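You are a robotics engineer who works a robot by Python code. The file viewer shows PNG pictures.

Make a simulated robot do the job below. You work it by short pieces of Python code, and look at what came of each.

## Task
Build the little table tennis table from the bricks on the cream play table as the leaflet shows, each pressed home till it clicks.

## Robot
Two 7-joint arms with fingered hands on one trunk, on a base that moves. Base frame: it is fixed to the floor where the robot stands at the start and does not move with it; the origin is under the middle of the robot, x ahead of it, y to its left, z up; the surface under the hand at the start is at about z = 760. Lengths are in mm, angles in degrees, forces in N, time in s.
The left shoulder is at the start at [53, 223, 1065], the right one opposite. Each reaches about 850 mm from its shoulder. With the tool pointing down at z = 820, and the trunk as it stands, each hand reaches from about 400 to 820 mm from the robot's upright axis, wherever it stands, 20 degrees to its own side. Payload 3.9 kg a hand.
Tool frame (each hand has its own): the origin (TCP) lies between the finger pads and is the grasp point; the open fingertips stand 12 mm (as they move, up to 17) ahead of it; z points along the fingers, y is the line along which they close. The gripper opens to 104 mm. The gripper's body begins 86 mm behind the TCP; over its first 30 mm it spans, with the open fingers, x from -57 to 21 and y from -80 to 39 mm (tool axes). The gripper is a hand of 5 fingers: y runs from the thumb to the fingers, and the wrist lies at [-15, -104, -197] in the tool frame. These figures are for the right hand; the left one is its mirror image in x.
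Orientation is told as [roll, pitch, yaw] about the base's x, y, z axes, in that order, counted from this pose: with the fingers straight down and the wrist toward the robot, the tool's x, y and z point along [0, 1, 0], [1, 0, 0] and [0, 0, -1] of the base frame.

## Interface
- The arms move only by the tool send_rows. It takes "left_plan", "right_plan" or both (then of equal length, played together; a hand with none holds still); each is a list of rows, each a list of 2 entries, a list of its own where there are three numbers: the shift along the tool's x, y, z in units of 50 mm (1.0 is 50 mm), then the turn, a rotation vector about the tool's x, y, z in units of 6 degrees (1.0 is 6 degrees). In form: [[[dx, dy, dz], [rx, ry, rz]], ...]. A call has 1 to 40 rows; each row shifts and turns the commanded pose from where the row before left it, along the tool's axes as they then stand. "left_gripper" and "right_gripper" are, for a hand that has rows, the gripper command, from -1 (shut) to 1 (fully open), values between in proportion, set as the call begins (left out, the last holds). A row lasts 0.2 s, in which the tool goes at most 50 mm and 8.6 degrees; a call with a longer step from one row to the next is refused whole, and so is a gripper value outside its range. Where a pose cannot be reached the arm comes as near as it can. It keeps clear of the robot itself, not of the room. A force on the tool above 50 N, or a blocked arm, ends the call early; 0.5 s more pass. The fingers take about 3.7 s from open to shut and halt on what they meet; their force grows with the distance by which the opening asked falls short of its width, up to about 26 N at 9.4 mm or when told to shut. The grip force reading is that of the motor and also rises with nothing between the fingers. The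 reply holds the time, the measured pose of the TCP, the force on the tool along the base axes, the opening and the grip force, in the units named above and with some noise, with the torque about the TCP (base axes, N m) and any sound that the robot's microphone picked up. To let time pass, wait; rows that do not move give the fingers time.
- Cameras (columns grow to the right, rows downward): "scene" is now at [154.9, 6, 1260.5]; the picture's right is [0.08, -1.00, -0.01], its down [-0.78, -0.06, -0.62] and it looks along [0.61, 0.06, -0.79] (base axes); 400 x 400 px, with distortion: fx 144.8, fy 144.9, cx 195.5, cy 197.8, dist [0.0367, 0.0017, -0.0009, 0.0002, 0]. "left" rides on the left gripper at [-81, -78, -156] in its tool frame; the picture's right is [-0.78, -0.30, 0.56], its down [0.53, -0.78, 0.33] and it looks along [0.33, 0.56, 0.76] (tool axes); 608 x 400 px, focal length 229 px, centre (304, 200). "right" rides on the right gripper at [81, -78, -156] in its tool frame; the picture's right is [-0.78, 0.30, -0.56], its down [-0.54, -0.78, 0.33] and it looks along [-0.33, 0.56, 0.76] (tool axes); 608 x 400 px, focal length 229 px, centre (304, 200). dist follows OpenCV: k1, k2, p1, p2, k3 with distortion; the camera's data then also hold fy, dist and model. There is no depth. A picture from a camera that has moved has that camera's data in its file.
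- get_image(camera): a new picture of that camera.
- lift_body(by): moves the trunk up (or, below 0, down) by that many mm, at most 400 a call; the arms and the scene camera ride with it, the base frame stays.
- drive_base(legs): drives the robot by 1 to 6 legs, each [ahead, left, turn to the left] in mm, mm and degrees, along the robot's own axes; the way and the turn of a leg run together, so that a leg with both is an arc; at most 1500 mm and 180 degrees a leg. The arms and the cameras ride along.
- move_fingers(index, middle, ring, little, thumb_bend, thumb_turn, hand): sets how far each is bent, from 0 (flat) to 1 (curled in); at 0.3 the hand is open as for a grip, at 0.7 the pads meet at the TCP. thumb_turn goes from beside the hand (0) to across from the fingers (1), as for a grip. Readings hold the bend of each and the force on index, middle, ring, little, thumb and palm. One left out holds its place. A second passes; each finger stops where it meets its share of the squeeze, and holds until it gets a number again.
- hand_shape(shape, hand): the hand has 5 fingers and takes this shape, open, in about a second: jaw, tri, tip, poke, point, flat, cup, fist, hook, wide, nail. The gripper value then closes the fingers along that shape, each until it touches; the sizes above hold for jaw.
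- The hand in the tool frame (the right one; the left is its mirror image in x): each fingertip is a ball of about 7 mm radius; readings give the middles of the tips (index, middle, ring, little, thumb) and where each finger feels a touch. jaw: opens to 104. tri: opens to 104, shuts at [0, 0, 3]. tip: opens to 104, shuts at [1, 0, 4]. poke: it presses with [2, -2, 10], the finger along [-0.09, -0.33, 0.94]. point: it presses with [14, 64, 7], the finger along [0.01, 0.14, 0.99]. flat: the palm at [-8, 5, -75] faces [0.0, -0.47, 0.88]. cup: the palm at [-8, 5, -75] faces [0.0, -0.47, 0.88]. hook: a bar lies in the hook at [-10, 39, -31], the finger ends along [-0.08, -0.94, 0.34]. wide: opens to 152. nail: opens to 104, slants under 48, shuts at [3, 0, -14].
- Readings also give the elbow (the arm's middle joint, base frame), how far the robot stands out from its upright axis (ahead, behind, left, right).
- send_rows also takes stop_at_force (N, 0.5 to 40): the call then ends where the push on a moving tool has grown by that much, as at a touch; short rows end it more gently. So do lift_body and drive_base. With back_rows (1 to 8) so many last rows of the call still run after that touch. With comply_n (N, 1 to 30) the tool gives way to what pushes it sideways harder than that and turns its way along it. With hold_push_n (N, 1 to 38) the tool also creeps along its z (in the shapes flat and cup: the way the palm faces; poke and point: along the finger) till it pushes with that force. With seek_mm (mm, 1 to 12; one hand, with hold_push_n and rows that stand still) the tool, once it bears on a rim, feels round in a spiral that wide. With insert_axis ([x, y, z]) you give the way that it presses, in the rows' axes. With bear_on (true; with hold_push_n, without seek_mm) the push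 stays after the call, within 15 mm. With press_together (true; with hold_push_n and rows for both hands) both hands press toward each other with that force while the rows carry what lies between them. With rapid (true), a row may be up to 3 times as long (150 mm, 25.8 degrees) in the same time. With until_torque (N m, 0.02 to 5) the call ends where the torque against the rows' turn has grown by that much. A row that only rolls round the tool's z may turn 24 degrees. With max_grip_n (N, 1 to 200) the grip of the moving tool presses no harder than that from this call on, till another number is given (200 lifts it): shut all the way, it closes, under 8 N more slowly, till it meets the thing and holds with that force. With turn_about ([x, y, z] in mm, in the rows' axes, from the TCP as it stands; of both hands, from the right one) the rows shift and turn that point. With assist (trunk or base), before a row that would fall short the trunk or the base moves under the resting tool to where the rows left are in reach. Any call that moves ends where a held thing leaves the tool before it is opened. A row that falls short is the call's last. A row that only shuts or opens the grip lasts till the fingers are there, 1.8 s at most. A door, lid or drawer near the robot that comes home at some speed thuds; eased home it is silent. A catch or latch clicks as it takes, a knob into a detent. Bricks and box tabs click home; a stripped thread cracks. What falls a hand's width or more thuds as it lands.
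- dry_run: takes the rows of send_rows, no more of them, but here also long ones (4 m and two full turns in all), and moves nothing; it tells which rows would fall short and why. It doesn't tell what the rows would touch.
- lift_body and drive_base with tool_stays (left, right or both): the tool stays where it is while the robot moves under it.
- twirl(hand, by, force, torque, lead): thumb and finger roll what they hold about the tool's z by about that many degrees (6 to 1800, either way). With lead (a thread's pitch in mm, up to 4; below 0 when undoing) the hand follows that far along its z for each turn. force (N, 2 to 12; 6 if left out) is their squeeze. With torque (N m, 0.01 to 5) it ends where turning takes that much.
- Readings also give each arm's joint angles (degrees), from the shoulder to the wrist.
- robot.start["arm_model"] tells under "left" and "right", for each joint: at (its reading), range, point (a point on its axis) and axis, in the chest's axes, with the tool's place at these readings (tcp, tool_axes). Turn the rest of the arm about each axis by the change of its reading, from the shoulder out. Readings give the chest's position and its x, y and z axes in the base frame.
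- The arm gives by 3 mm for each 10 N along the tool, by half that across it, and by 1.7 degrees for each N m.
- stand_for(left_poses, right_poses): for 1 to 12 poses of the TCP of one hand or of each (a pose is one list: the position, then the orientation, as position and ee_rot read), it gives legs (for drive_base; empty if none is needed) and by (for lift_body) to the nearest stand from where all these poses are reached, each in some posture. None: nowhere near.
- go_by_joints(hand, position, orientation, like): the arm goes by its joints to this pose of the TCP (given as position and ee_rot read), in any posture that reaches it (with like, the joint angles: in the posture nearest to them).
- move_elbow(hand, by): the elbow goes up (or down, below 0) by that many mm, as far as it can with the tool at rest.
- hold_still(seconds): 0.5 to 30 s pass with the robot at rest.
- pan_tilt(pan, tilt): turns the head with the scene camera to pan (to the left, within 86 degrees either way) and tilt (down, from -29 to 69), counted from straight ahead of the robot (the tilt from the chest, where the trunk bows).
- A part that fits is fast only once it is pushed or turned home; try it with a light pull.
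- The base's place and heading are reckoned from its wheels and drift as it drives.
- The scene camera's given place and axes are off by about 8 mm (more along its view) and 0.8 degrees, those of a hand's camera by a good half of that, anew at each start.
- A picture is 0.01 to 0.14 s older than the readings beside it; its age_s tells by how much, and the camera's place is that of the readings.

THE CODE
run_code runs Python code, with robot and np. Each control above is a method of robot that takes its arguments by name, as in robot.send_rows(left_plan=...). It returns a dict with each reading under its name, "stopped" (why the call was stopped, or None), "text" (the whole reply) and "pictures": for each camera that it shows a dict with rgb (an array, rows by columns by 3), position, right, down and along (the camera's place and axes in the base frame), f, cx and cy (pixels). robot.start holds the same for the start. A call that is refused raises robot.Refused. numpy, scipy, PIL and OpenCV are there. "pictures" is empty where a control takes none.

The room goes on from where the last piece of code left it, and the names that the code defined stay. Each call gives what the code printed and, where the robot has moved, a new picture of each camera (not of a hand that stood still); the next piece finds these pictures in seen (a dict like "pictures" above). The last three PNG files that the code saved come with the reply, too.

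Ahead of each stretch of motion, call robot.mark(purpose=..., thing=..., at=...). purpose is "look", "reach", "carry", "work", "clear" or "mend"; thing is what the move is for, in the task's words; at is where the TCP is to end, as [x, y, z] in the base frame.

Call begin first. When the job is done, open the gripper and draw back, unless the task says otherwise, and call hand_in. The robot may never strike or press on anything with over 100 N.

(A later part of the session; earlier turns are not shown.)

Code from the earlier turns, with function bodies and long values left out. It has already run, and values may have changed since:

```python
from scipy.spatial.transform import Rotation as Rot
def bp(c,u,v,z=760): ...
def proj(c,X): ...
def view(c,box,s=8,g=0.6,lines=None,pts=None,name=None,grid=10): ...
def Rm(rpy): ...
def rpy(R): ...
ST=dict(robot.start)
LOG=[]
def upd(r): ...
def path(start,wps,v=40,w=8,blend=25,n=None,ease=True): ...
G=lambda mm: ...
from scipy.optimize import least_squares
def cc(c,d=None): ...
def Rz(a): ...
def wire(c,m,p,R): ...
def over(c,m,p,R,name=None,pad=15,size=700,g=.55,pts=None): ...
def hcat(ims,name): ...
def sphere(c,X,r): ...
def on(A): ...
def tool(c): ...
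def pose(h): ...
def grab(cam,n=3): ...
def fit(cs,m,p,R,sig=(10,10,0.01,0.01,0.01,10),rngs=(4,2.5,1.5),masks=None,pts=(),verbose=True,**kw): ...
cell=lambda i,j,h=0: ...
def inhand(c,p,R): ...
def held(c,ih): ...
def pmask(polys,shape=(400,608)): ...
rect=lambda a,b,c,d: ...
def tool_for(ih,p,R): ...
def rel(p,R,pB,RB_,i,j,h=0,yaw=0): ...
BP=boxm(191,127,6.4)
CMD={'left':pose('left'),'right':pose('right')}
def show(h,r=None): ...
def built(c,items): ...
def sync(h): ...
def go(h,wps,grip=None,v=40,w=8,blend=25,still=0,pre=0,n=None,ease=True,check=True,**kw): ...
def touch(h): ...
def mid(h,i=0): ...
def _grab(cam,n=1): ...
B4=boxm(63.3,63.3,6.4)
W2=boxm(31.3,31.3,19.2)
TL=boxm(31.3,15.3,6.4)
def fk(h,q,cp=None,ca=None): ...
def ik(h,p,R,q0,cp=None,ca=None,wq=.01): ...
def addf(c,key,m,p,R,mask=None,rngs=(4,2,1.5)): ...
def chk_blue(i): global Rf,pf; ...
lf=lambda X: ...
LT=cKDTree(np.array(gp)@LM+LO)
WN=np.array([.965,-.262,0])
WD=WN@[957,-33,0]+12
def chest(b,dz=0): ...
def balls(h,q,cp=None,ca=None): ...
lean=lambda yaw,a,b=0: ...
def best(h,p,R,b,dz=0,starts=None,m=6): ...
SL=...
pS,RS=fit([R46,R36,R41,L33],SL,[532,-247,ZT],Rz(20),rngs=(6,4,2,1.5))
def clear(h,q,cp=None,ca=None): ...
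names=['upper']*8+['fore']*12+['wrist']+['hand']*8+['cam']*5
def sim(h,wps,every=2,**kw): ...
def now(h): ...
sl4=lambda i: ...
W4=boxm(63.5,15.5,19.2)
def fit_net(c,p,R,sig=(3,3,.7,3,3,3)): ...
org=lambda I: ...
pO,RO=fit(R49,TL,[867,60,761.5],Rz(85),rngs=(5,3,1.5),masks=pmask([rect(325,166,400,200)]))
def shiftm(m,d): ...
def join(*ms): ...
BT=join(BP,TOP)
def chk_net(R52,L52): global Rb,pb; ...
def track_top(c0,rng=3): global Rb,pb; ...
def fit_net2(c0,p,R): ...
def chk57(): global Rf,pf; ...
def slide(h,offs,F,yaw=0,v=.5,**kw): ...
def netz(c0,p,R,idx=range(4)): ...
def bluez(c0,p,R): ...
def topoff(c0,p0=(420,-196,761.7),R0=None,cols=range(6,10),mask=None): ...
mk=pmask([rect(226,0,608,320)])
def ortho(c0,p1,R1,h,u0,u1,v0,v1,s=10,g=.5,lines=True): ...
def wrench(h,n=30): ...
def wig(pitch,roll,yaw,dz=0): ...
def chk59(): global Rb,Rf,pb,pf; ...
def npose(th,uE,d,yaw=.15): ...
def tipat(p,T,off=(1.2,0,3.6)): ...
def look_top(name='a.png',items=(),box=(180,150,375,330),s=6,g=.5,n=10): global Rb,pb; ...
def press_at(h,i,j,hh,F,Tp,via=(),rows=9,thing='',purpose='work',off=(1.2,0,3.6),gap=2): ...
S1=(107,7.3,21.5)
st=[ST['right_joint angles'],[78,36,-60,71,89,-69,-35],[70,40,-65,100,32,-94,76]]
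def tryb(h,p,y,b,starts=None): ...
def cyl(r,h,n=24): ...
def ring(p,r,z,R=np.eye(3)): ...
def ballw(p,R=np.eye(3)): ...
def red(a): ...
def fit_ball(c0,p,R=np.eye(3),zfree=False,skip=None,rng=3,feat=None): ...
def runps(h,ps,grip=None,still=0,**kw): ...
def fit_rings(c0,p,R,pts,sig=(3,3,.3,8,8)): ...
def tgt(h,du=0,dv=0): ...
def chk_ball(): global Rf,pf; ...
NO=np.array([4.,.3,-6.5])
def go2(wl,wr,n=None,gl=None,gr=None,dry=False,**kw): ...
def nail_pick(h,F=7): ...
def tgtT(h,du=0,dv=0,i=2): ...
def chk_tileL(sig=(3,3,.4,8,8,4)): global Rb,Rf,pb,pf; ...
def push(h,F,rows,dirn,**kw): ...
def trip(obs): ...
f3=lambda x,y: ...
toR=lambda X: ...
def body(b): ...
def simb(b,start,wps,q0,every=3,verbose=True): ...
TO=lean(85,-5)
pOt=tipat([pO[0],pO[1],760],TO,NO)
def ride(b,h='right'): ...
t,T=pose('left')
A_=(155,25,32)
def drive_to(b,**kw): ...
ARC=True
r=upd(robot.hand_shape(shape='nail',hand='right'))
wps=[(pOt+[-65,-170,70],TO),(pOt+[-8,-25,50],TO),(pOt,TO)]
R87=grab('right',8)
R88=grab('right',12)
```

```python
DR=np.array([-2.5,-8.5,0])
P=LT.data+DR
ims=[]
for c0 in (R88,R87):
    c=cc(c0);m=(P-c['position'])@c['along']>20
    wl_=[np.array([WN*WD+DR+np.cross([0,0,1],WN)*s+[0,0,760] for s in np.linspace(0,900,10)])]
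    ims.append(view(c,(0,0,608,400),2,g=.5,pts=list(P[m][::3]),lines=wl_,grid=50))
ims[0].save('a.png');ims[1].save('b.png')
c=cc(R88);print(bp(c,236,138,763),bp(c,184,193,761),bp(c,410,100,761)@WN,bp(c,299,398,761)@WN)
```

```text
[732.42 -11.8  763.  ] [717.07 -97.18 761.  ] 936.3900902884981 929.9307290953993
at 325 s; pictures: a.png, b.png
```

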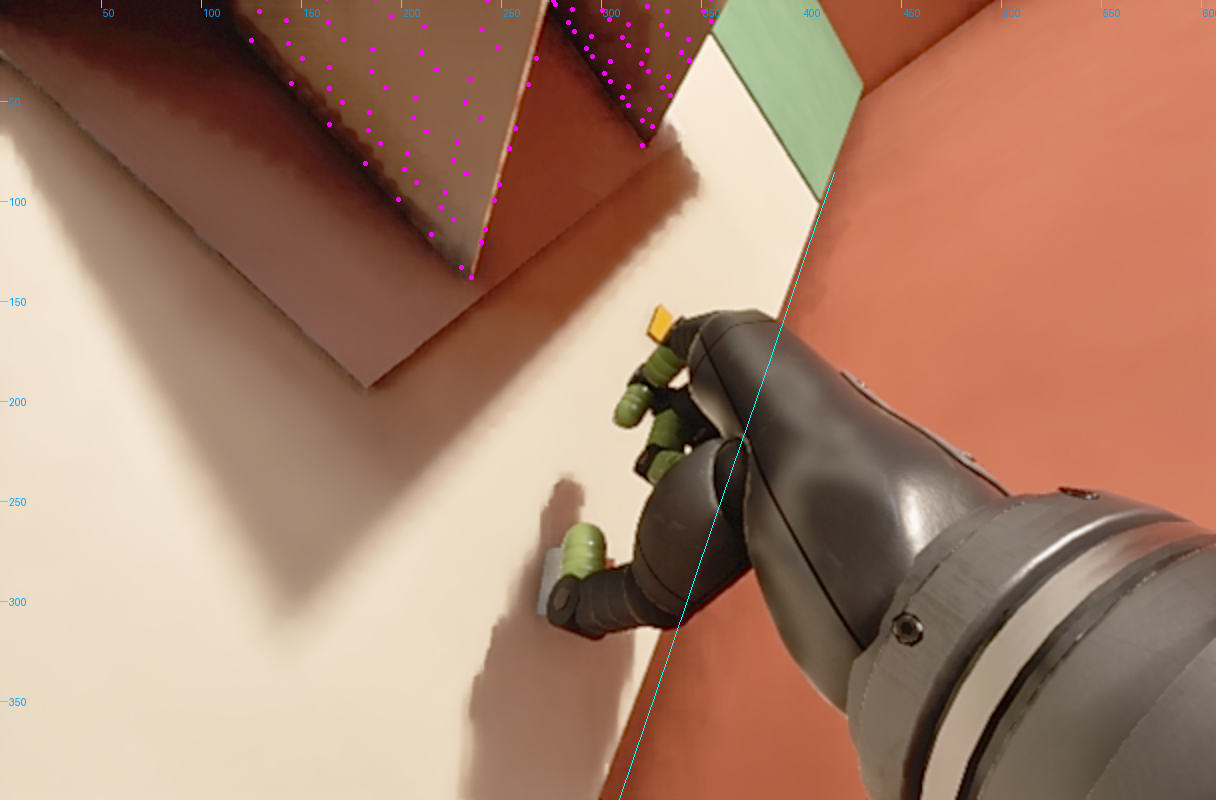

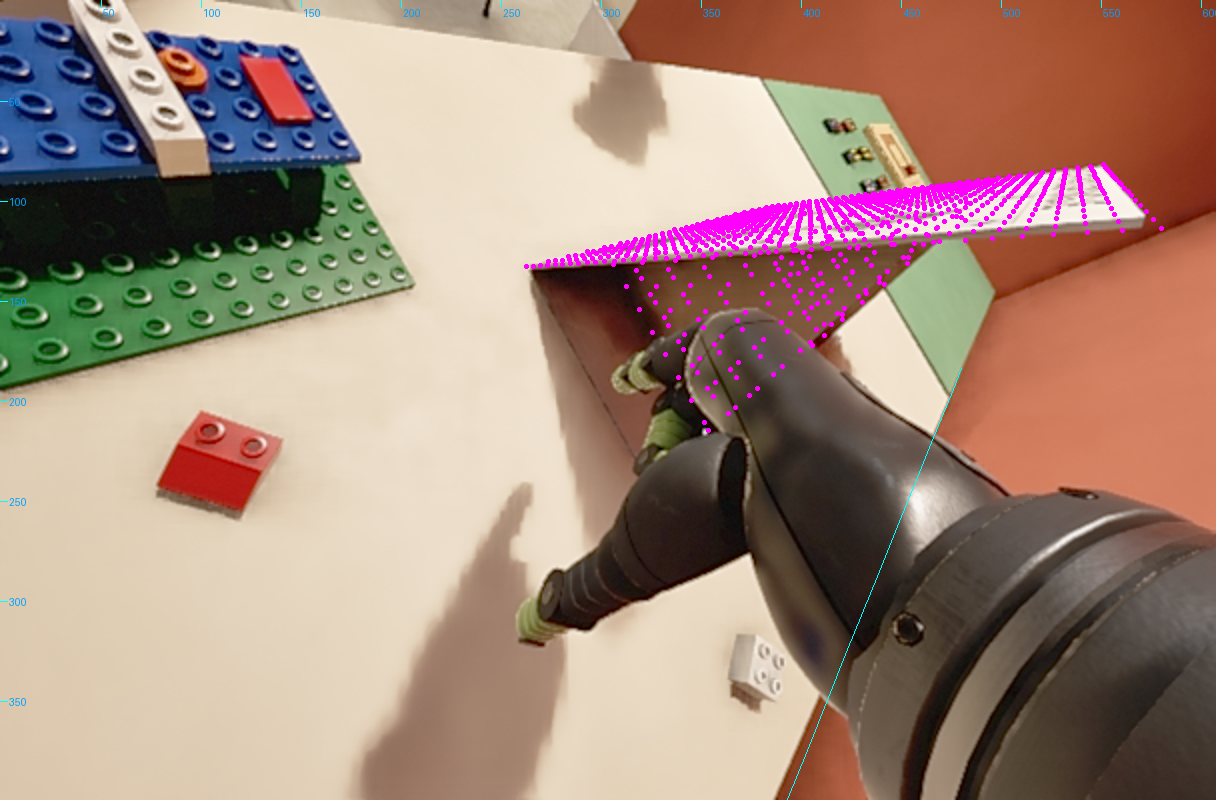

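```python
pO=np.array([867,54,761.5]);NO=np.array([3.3,.5,-6.5])
pOt=tipat([pO[0],pO[1],760],TO,NO)
go('right',[(pOt+[-12,-35,45],TO),(pOt+[0,0,13],TO)],v=22)
now('right');print(ST['right_fingertips'])
R89=grab('right',12);c=cc(R89)
org=lambda a:(np.asarray(a,float)[...,0]-np.asarray(a,float)[...,2])/(np.asarray(a,float)[...,0]+np.asarray(a,float)[...,2]+12)*200
pO,RO=fit(R89,TL,pO,Rz(84.6),sig=(8,8,.1,.01,.01,5),rngs=(5,3,1.5),feat=org)
t,T=tool(R89);tp=[t+T@(np.array(ST['right_fingertips'][i])+[2.3,1,0]) for i in (0,4)]
print('tile in tool at table',T.T@(pO+[0,0,3]-[t[0],t[1],753.5]))
view(c,(255,180,345,300),8,g=.6,lines=wire(c,TL,pO,RO)+[sphere(c,x,7) for x in tp],name='a.png')
```

```text
t 327.1 | pos [872.1, 54.2, 766.8] rot [-4.9, 0.3, 85.2] F [-1.1, 0.4, -0.3] T [-0.04, -0.01, 0.0] gap 43.9 gf 0.1 ff [0.0, 0.0, 0.0, 0.0, 0.0, 0.0]
   err [ 1.3   1.03 -0.01]
[84.2, 51.5, -83.7, 60.7, 111.9, -53.7, -56.8] leaf 35 fore wall 34 wrist
[[1.4, 28.7, -13.6], [-8.3, -3.4, -46.6], [-24.9, -6.3, -55.3], [-35.7, -8.2, -62.6], [0.9, -30.1, -14.3]]
fit [866.97  54.35 761.5 ] [ 0.   -0.   84.79] sd [0.14 0.15 0.1  0.01 0.01 0.71] n 57 med 0.21 bias -0.80
tile in tool at table [  4.17  -0.34 -11.39]
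at 327 s; pictures: scene, right, a.png
```

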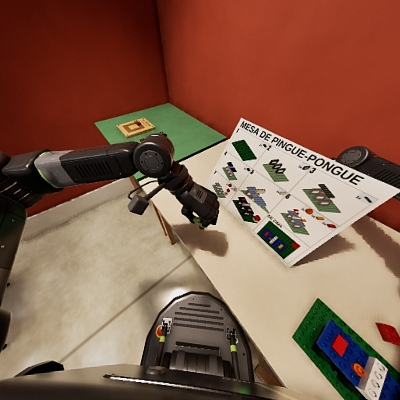

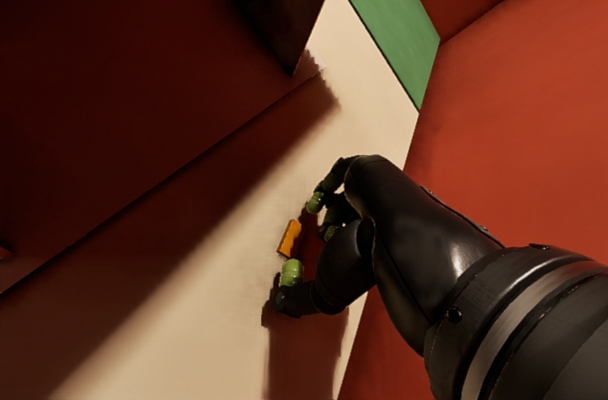

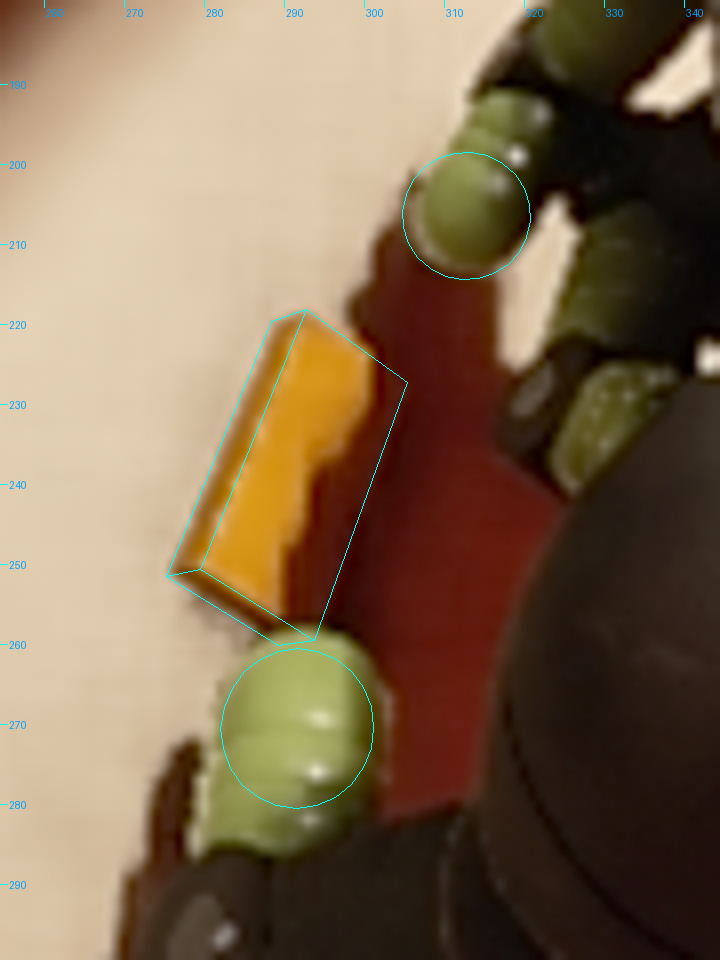

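```python
r=nail_pick('right')
R90=grab('right',12);c=cc(R90)
t,T=tool(R90);print('tile in tool',T.T@(pO-t))
view(c,(255,180,345,300),8,g=.5,lines=wire(c,TL,pO,RO),name='a.png');now('right')
```

```text
t 329.1 | pos [871.6, 55.7, 753.0] rot [-4.9, -0.3, 85.2] F [0.0, -0.1, 4.4] T [0.14, 0.04, 0.03] gap 43.1 gf 0.0 ff [5.3, 0.1, 0.0, 0.1, 0.1, 0.0]
   err [-0.17  1.46  1.88]
t 331.4 | pos [872.3, 54.0, 753.4] rot [-4.9, 0.2, 85.1] F [-1.4, -0.8, 1.7] T [-0.02, -0.01, 0.0] gap 26.0 gf 7.2 ff [7.1, 0.0, 0.0, 0.0, 7.8, 0.1]
   tips [[3.4, 16.8, -14.1], [-8.5, -4.2, -56.2], [2.3, -25.1, -14.3]]
[[1.4, 11.4, -9.2], None, None, None, [1.4, -18.8, -10.1]]
tile in tool [ 4.63 -0.14 -8.52]
[82.5, 50.8, -83.0, 59.4, 112.0, -53.0, -58.1] leaf 38 fore wall 34 wrist
at 331 s; pictures: scene, right, a.png
```

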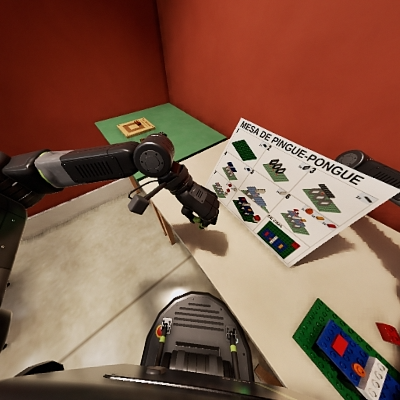

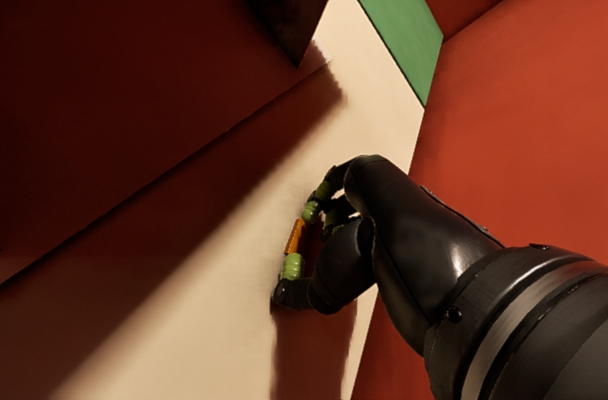

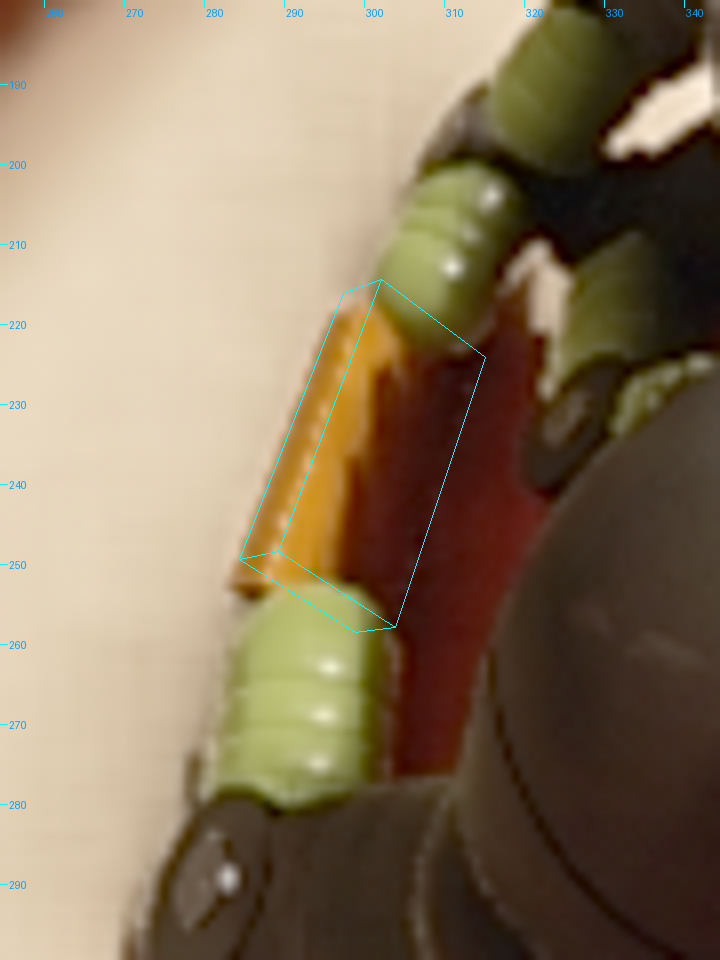

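```python
t,T=pose('right');sync('right')
pb=np.array([419,-203.5,761.9]);Rb=Rz(-105.7)
ihO=(np.array([4.,-2.,-6.5]),T.T@RO)
robot.mark(purpose='carry',thing='orange 1x2 tile',at=[float(x) for x in cell(8,2.5,54.6-6)])
ps=path(CMD['right'],[(t+[0,0,14],T)],v=8,ease=False)
ps+=path(ps[-1],[(pOt+[-12,-35,52],TO),(pOt+[-65,-175,80],TO),([690,-215,865],lean(110,-5))],v=32,blend=45)[1:]
sim('right',[(pOt+[-12,-35,52],TO),(pOt+[-65,-175,80],TO),([690,-215,865],lean(110,-5))])
r=runps('right',ps);print(ST['right_touch'])
R91=grab('right',8);c=cc(R91)
view(c,(255,180,345,300),8,g=.5,lines=wire(c,TL,*held(R91,ihO)),name='a.png');now('right')
```

```text
[872.  54. 753.] [ 82.  50. -83.  58. 112. -53. -59.] e0 leaf 37 fore wall 33 wrist elbow [ 620. -224. 1006.]
[860.  22. 797.] [ 86.  58. -83.  68. 111. -56. -55.] e0 leaf 49 fore wall 35 wrist elbow [ 609. -265. 1027.]
[836. -42. 818.] [ 86.  70. -82.  77. 113. -58. -56.] e0 leaf 43 cam wall 42 wrist elbow [ 579. -322. 1040.]
[ 810. -110.  832.] [ 85.  81. -81.  84. 117. -60. -61.] e0 leaf 75 cam wall 50 wrist elbow [ 539. -369. 1052.]
[ 759. -159.  846.] [ 85.  90. -81.  90. 124. -67. -73.] e0 leaf 104 hand wall 68 wrist elbow [ 498. -404. 1065.]
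[ 703. -205.  862.] [ 86.  99. -81.  95. 128. -77. -86.] e0 leaf 104 hand wall 90 wrist elbow [ 455. -429. 1076.]
[ 690. -215.  865.] [ 86. 101. -81.  96. 129. -79. -89.] e0 leaf 106 hand wall 95 wrist elbow [ 446. -434. 1078.]
every row is in reach
t 335.0 | pos [689.5, -214.7, 864.5] rot [-5.1, -0.2, 110.1] F [0.0, -0.1, -0.1] T [-0.02, 0.01, -0.03] gap 26.2 gf 6.9 ff [7.2, 0.0, 0.0, 0.0, 7.0, 0.0]
   err [0.08 0.83 1.5 ]
[[0.1, 11.4, -8.9], None, None, None, [-1.6, -19.0, -9.1]]
[86.4, 101.4, -81.0, 97.0, 128.9, -79.0, -89.0] leaf 104 hand wall 98 wrist
at 335 s; pictures: scene, right, a.png
```

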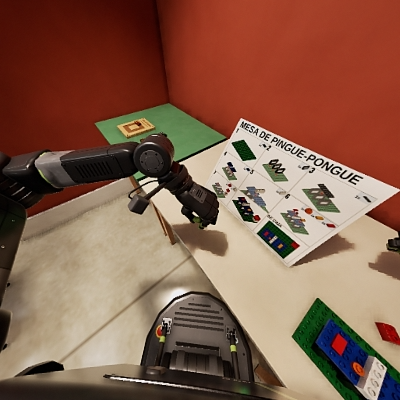

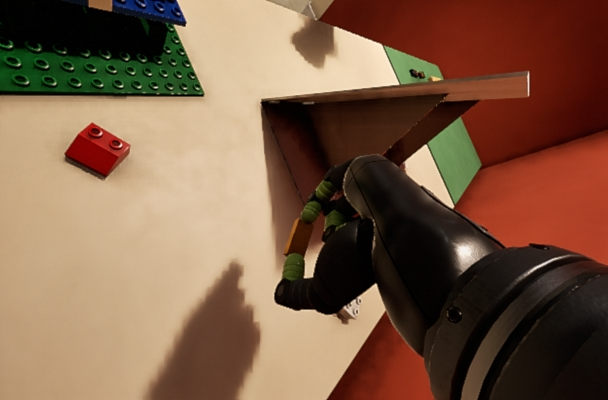

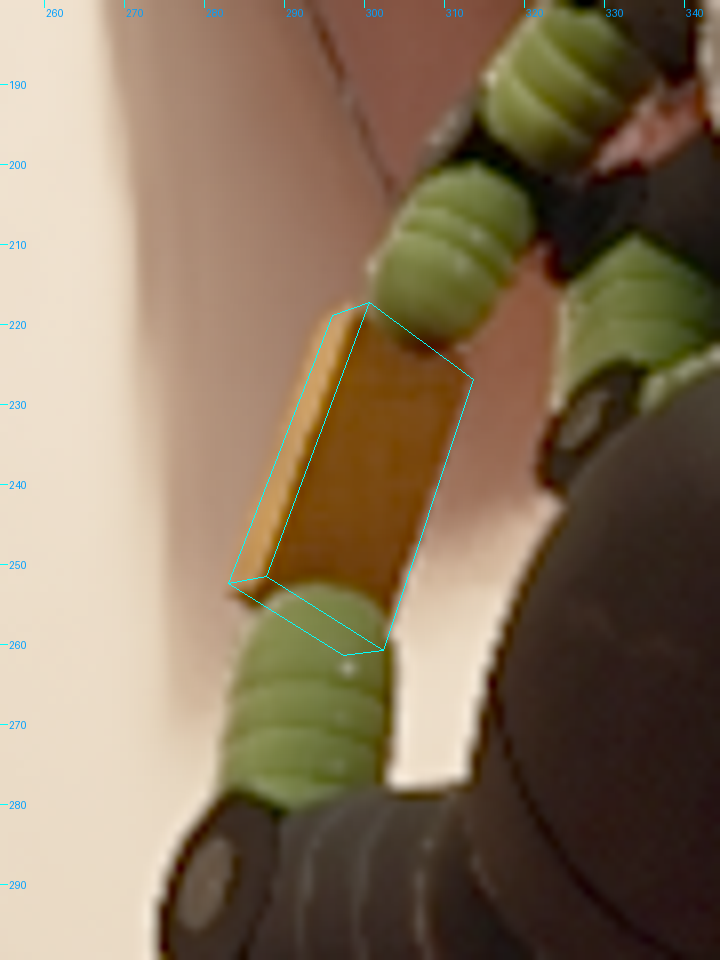

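```python
mkO=pmask([[(298,205),(322,200),(322,222),(313,226),(305,226),(299,219)],[(285,257),(290,250),(300,250),(306,255),(306,285),(280,285)]])
R91=grab('right',20);c=cc(R91)
pf,Rf=fit(R91,TL,*held(R91,(np.array([3.8,-2,-5.3]),ihO[1])),sig=(3,3,.3,8,8,4),rngs=(3,2,1.5),masks=mkO,sil=False)
ihO=inhand(R91,pf,Rf);print(ihO[0])
view(c,(270,205,325,270),12,g=.6,lines=wire(c,TL,pf,Rf),pts=fit.eps[0][1],name='a.png')
print([ (l['time_s'],l['robot x, y, heading']) for l,m in zip(LOG[1:],LOG[:-1]) if abs(l['robot x, y, heading'][0]-m['robot x, y, heading'][0])>3])
for b in [(107,3,21.5),(100,3,20),(90,3,20),(90,3,15),(80,0,15)]:
    print(b,'tile',tryb('right',cell(8,2.5,48),[-5,0,164],b,st[:1]),'\n  W2',tryb('right',[851,-146,775],10,b,st[:1]),'\n  corner',tryb('right',cell(10.5,6.5,30),74,b,st[:1]),'\n  slope',tryb('right',[529,-262,775],203,b,st[:1]))
```

```text
fit [ 689.08 -217.89  869.37] [-19.29   2.39 109.59] sd [0.38 0.78 0.3  5.12 2.66 2.22] n 51 med 0.12 bias -1.17
[ 1.05 -2.84 -4.99]
[(199.6, [107.2, 7.4, 21.5]), (321.4, [145.5, 24.6, 31.6])]
(107, 3, 21.5) tile e0 l181 w330 [  87.  102.  -92.  136.  119.  -88. -114.] 
  W2 e0 l60 w33 [ 76.  56. -72.  76.  57. -55.  37.] 
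  corner e0 l223 w358 [  88.  128. -101.  132.  117.  -51.  -67.] 
  slope e0 l64 w211 [  86.   76.  -93.  110.  102. -108. -146.]
(100, 3, 20) tile e0 l181 w330 [  87.   99.  -91.  134.  119.  -89. -113.] 
  W2 e0 l60 w33 [ 78.  52. -73.  72.  58. -55.  35.] 
  corner e0 l223 w358 [  88.  125. -100.  130.  117.  -51.  -65.] 
  slope e0 l64 w211 [  87.   73.  -93.  107.  102. -109. -147.]
(90, 3, 20) tile e0 l181 w330 [  87.   97.  -91.  132.  119.  -89. -114.] 
  W2 e0 l60 w33 [ 80.  51. -75.  68.  59. -54.  33.] 
  corner e0 l223 w358 [ 88. 123. -99. 129. 118. -50. -64.] 
  slope e0 l64 w211 [  88.   72.  -94.  105.  102. -109. -148.]
(90, 3, 15) tile e0 l181 w330 [  87.   88.  -89.  129.  119.  -90. -112.] 
  W2 e0 l60 w33 [ 83.  42. -78.  62.  61. -53.  31.] 
  corner e0 l223 w358 [ 87. 114. -97. 128. 116. -50. -61.] 
  slope e0 l64 w211 [  92.   64.  -98.  101.  103. -109. -149.]
(80, 0, 15) tile e0 l181 w330 [  87.   87.  -89.  127.  120.  -91. -112.] 
  W2 e0 l60 w33 [ 84.  40. -80.  58.  63. -51.  29.] 
  corner e0 l223 w358 [ 87. 112. -96. 127. 116. -50. -60.] 
  slope e0 l64 w211 [  93.   62.  -99.   99.  103. -109. -150.]
at 335 s; pictures: a.png
```

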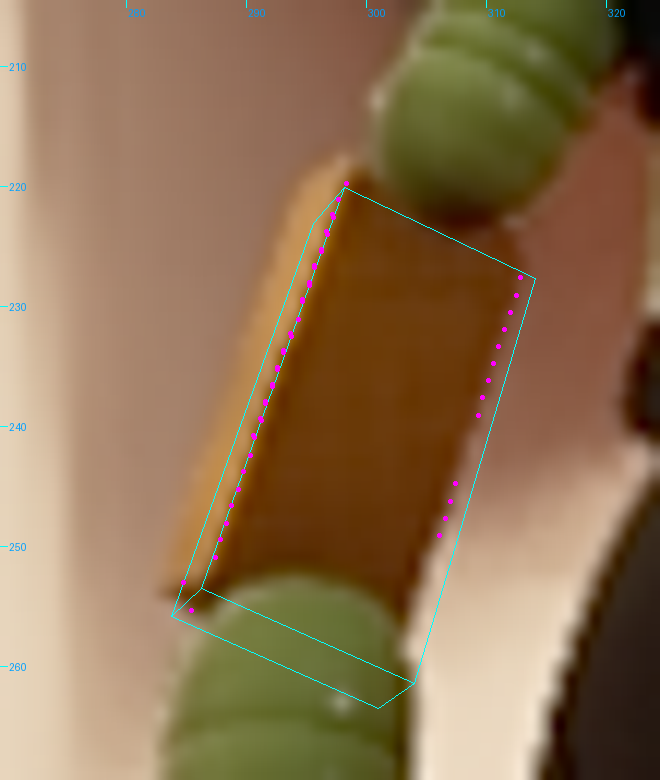

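```python
ihO=(np.array([3.8,-2.3,-5.3]),tool(R90)[1].T@RO)
ARC=False
r=drive_to((95,3,19.5))
R92=grab('right',8)
pb,Rb=fit(R92,BT,pb,Rb,sig=(15,15,.5,.01,.01,3),rngs=(12,8,4,2,1.5))
over(R92,BT,pb,Rb,name='b.png')
def tgtO(h,du=0,dv=0): return tool_for(ihO,cell(8,2.5,51.2+h)+Rb@[du,dv,0],Rb@Rz(-90))
pb[2]=761.9;p1,T1=tgtO(16);print(p1,rpy(T1))
sim('right',[(p1+[25,-10,22],T1),(p1,T1)])
```

```text
t 336.6 | pos [576.0, -337.3, 864.0] rot [-5.0, -0.2, 98.3] F [-0.1, 0.2, 0.0] T [-0.04, -0.06, 0.0] gap 26.2 gf 6.8 ff [7.1, 0.0, 0.0, 0.1, 7.0, 0.1]
[93.1, 9.9, 20.2] [109.1, 11.6, 1072.2]
fit [ 418.58 -198.94  761.45] [   0.      0.   -105.67] sd [0.13 0.23 0.28 0.01 0.01 0.05] n 472 med 0.17 bias -0.56
[ 391.29 -228.44  830.54] [ -4.9    0.2  164.64]
[ 576. -337.  863.] [ 86. 101. -81.  97. 129. -79. -89.] e0 leaf 222 hand wall 192 wrist elbow [ 293. -504. 1079.]
[ 548. -320.  861.] [ 86. 101. -82. 101. 129. -83. -95.] e0 leaf 209 hand wall 205 wrist elbow [ 291. -504. 1079.]
[ 513. -298.  859.] [  86.  101.  -82.  108.  128.  -87. -102.] e0 leaf 197 hand wall 225 wrist elbow [ 292. -504. 1079.]
[ 478. -277.  857.] [  86.  100.  -82.  115.  127.  -91. -107.] e0 leaf 191 hand wall 249 wrist elbow [ 296. -503. 1078.]
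[ 443. -255.  854.] [  86.   99.  -82.  123.  126.  -94. -111.] e0 leaf 191 wrist wall 280 wrist elbow [ 306. -500. 1076.]
[ 403. -233.  841.] [  84.   97.  -83.  132.  123.  -93. -112.] e0 leaf 175 wrist wall 322 wrist elbow [ 315. -498. 1074.]
[ 391. -228.  831.] [  83.   97.  -85.  134.  121.  -90. -112.] e0 leaf 177 wrist wall 335 wrist elbow [ 313. -499. 1074.]
every row is in reach
at 337 s; pictures: scene, right, left, b.png
```

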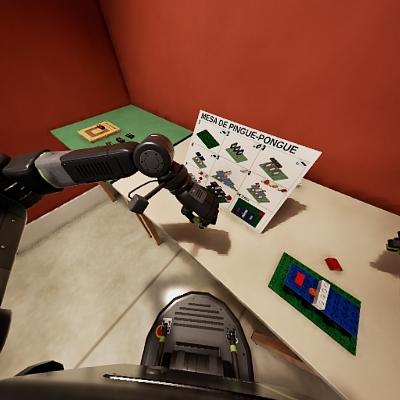

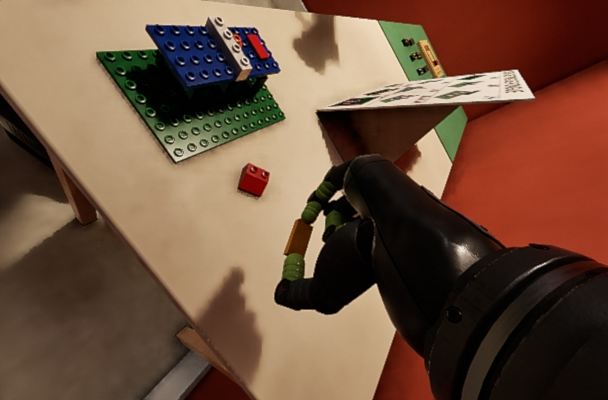

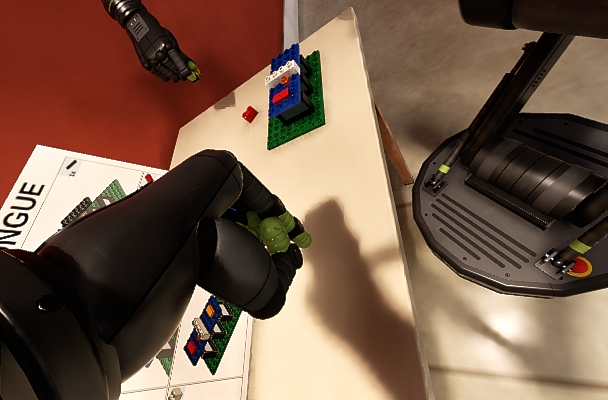

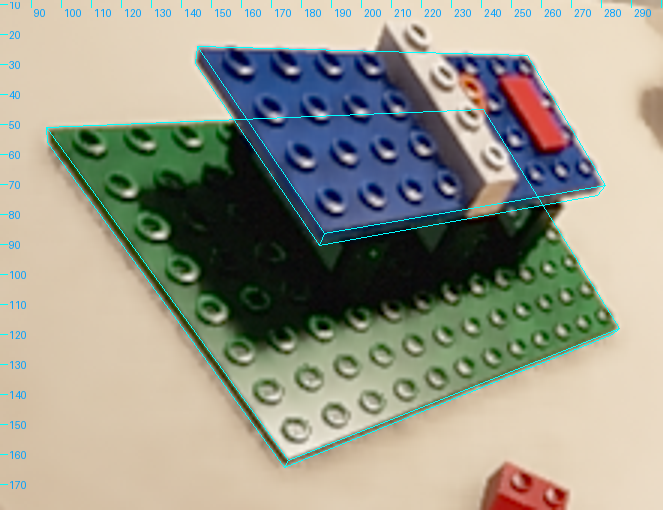

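```python
DR=np.array([-2,-4.3,0])
p1,T1=tgtO(10)
go('right',[(p1+[22,-10,26],T1),(p1,T1)],v=35)
mkR=pmask([[(296,200),(325,160),(350,140),(608,140),(608,400),(430,400),(385,310),(330,322),(270,308),(272,280),(280,245)]])
def chk_tileR(sig=(3,3,.3,6,6,3)):
    global pb,Rb,pf,Rf
    c0=grab('right',16);c=cc(c0)
    pb,Rb=fit(c0,BP,[pb[0],pb[1],761.9],Rb,sig=(8,8,1,.01,.01,3),rngs=(5,3,1.5),masks=mk)
    pf,Rf=fit(c0,TL,*held(c0,ihO),sig=sig,rngs=(3,2,1.5),masks=mkO,feat=lambda a:np.sqrt(np.clip(a[...,0],0,255)*255))
    rel(pf,Rf,pb,Rb,8,2.5,51.2,yaw=-90);print(inhand(c0,pf,Rf)[0],ST['right_touch'])
    view(c,(235,180,345,290),9,g=.5,lines=wire(c,TL,pf,Rf)+built(c,[(B4,7.5,2.5,44.8,0)]),pts=fit.eps[0][1],name='a.png')
    ortho(c0,pb,Rb,57.6+3.4+6.4,-10,70,-55,25,11,.5).save('b.png');return c0
R93=chk_tileR()
```

```text
t 339.2 | pos [390.2, -227.3, 825.4] rot [-4.7, 0.3, 164.6] F [-0.1, 0.0, -1.1] T [0.0, -0.02, -0.02] gap 25.9 gf 7.0 ff [6.7, 0.0, 0.0, 0.0, 6.7, 0.1]
   err [-1.09  1.14  0.86]
fit [ 418.2  -199.01  762.34] [   0.      0.   -105.74] sd [0.08 0.3  0.58 0.01 0.01 0.04] n 251 med 0.17 bias -0.13
fit [ 391.13 -231.36  830.42] [ -3.24   5.9  165.07] sd [0.58 0.39 0.3  5.17 3.88 2.14] n 42 med 0.10 bias 0.40
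rel (u,v,h) [-1.52 -1.28 10.48] ang [5.91 3.22 1.15]
[ 3.24 -2.   -5.29] [[0.1, 11.9, -8.4], None, None, None, [-1.1, -20.0, -8.2]]
at 339 s; pictures: scene, right, a.png, b.png
```

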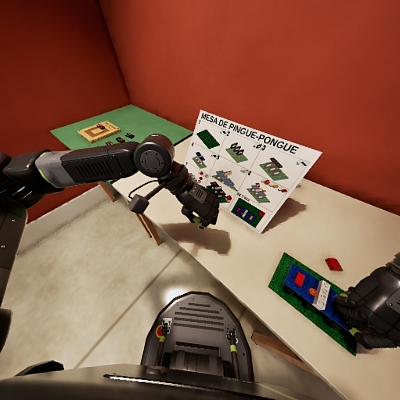

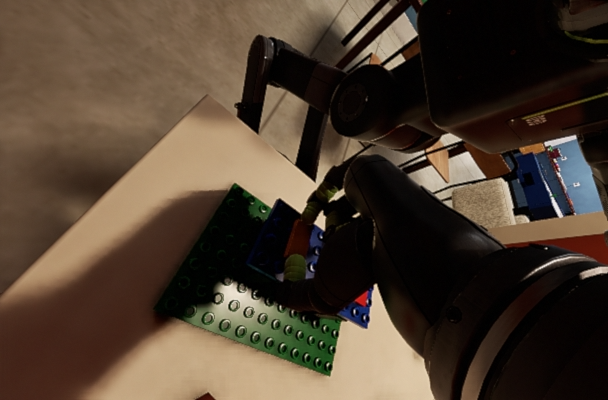

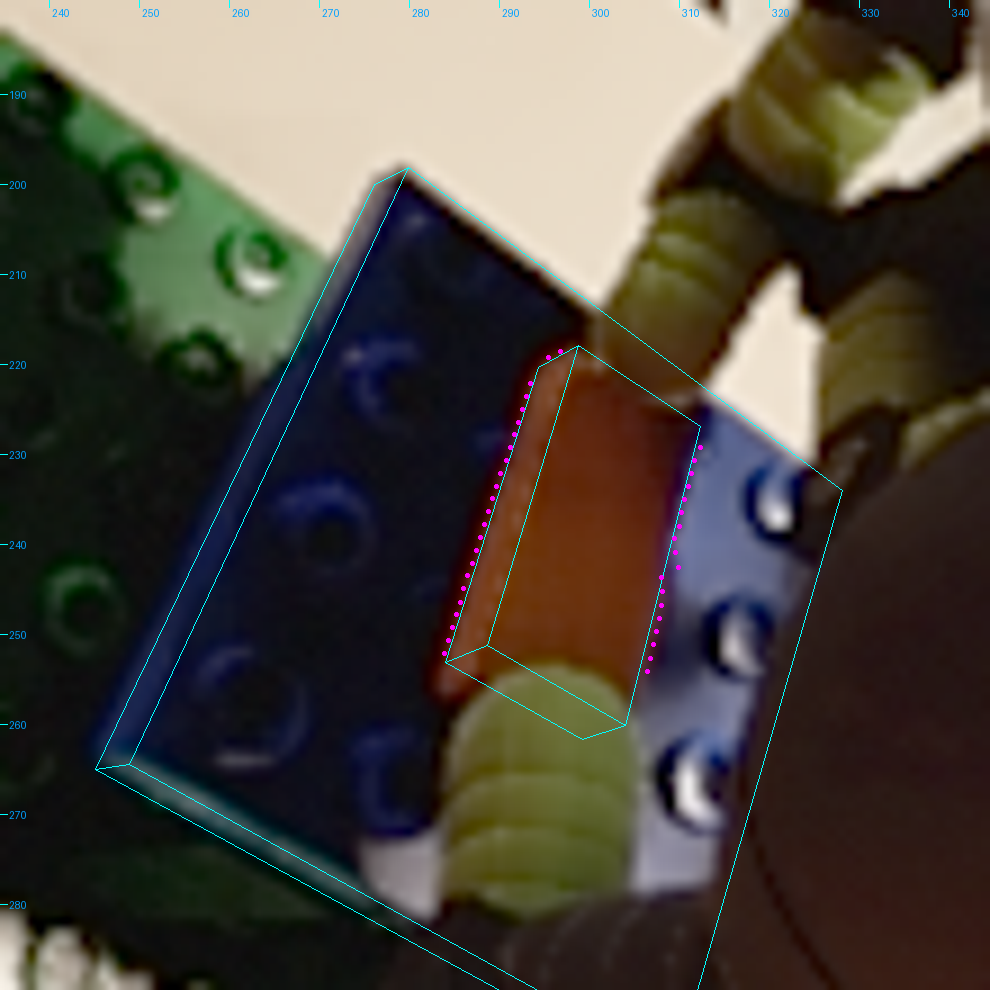

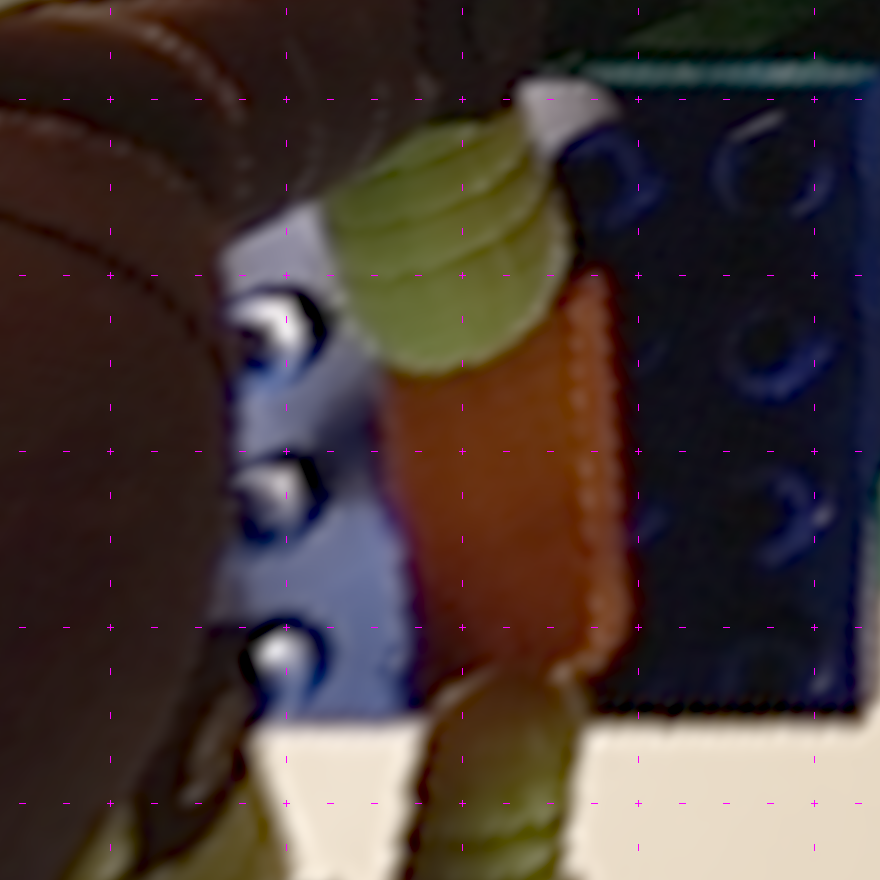

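```python
ihO=(np.array([3.,-3,-4.3]),ihO[1])
p0,R0=held(R93,ihO)
pf,Rf=fit(R93,TL,p0,Rz(3)@R0,sig=(3,3,.3,1.5,5,4),rngs=(2,1.5),masks=mkO,feat=lambda a:np.sqrt(np.clip(a[...,0],0,255)*255),pts=[(0,(-15.65,7.65,0),np.array([283.4,256.2])),(0,(15.65,7.65,0),np.array([294.4,220.7]))])
rel(pf,Rf,pb,Rb,8,2.5,51.2,yaw=-90);print(inhand(R93,pf,Rf)[0])
c=cc(R93);hcat([view(c,(270,205,325,270),11,g=.5,lines=wire(c,TL,pf,Rf)),view(c,(270,205,325,270),11,g=.5)],'a.png')
L93=grab('left',16);c=cc(L93);uv=proj(c,pf);view(c,(uv[0]-35,uv[1]-25,uv[0]+35,uv[1]+35),14,g=.6,name='b.png')
```

```text
fit [ 391.93 -231.13  829.51] [  0.22  -1.59 169.74] sd [0.28 0.25 0.3  1.46 1.93 1.19] n 41 med 0.08 bias 0.49
rel (u,v,h) [-1.95 -0.57  9.57] ang [-1.59 -0.22  5.49]
[ 2.89 -2.71 -4.34]
at 339 s; pictures: a.png, b.png
```

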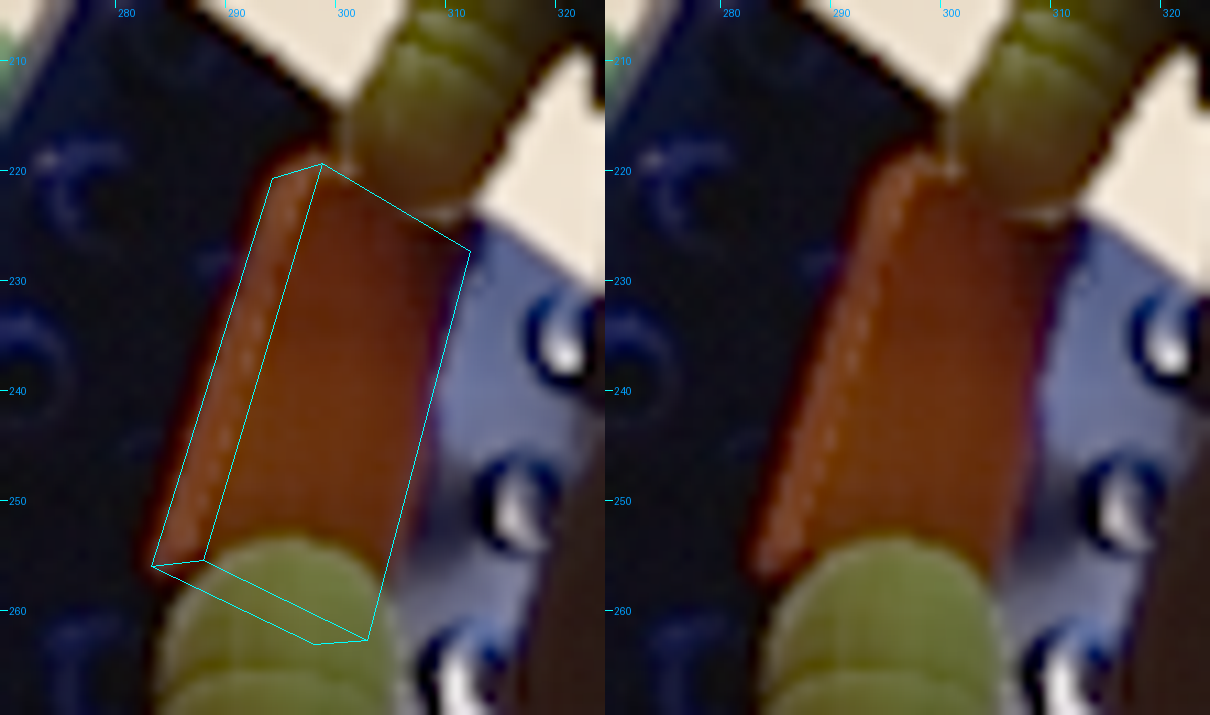

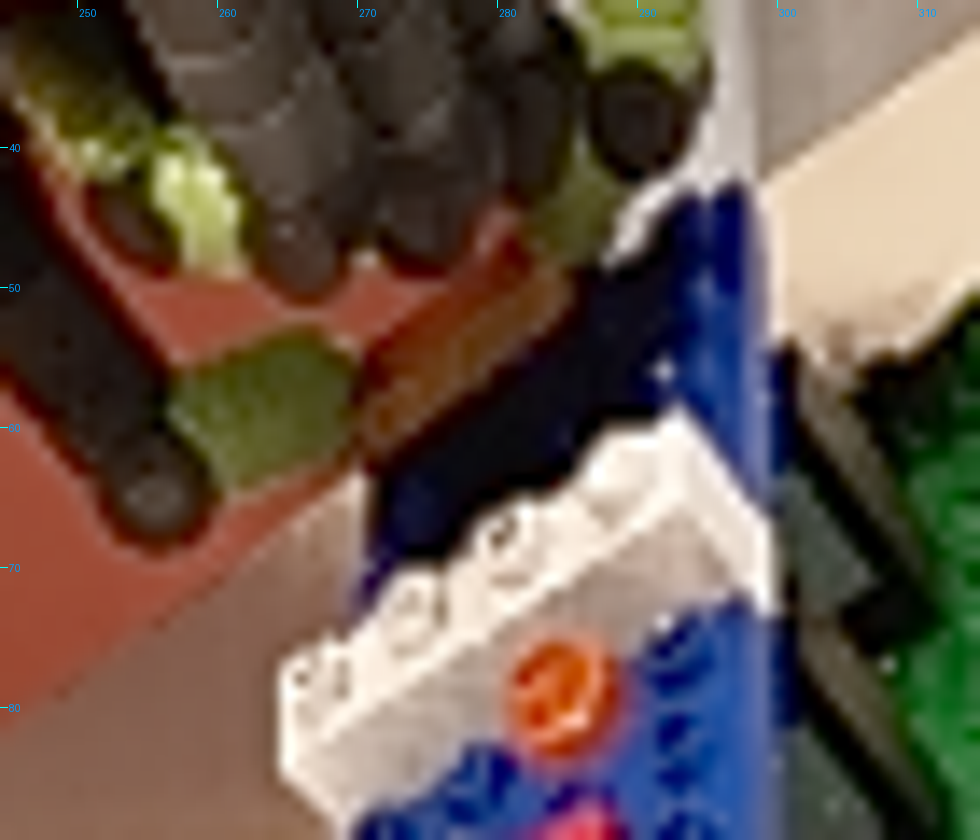

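```python
ihO=inhand(R93,pf,Rb@Rz(-90+5.3))
r=go('right',[tgtO(5.3,.3,0),tgtO(2.4,.3,0)],v=3,w=4,blend=.5,ease=False,stop_at_force=1.5)
def chk_tileR():
    global pb,Rb,pf,Rf
    c0=grab('right',16);c=cc(c0)
    pb,Rb=fit(c0,BP,[pb[0],pb[1],761.9],Rb,sig=(8,8,1,.01,.01,3),rngs=(5,3,1.5),masks=mk)
    pf,Rf=fit(c0,TL,*held(c0,ihO),sig=(.7,.7,.3,1.5,1,4),rngs=(2,1.5),masks=mkO,feat=lambda a:np.sqrt(np.clip(a[...,0],0,255)*255))
    rel(pf,Rf,pb,Rb,8,2.5,51.2,yaw=-90);print(inhand(c0,pf,Rf)[0],ST['right_touch'])
    view(c,(235,180,345,290),9,g=.5,lines=wire(c,TL,cell(8,2.5,54.6),Rb@Rz(-90))+built(c,[(B4,7.5,2.5,44.8,0)]),name='a.png')
    ortho(c0,pb,Rb,57.6+3.4+6.4,-10,70,-55,25,11,.5).save('b.png')
    c1=grab('left',16);c=cc(c1);p,R=fit(c1,BT,pb,Rb,sig=(8,8,3,.01,.01,3),rngs=(4,2,1.5),masks=pmask([rect(230,20,296,88)]))
    q=p+R@[40,-16,61];uv=proj(c,q);view(c,(uv[0]-35,uv[1]-25,uv[0]+35,uv[1]+35),14,g=.6,name='c.png',lines=wire(c,TL,q,R@Rz(90))+wire(c,W4,p+R@[-8,-16,51.2],R@Rz(90)));return c0
R94=chk_tileR()
```

```text
t 340.2 | pos [390.5, -229.7, 818.1] rot [-4.4, 0.2, 159.2] F [-0.4, 0.6, -0.3] T [0.0, -0.01, -0.03] gap 26.7 gf 6.6 ff [7.0, 0.0, 0.0, 0.0, 6.9, 0.1]
   err [ 0.   -0.22 -0.13]
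fit [ 418.5  -200.6   762.09] [  -0.      0.   -105.87] sd [0.07 0.31 0.58 0.01 0.01 0.04] n 246 med 0.20 bias -0.59
fit [ 390.94 -233.73  822.3 ] [ -0.17  -0.12 161.07] sd [0.37 0.26 0.28 1.47 0.97 0.83] n 42 med 0.11 bias 0.72
rel (u,v,h) [-0.6  -1.44  2.61] ang [-0.12  0.17 -3.06]
[ 3.28 -1.86 -4.46] [[0.0, 12.0, -8.7], None, None, None, [-1.3, -20.0, -9.7]]
fit [ 420.05 -202.56  757.35] [   0.     0.  -105.5] sd [0.32 1.3  0.87 0.01 0.01 0.13] n 212 med 0.12 bias 0.27
at 340 s; pictures: scene, right, a.png, b.png, c.png
```

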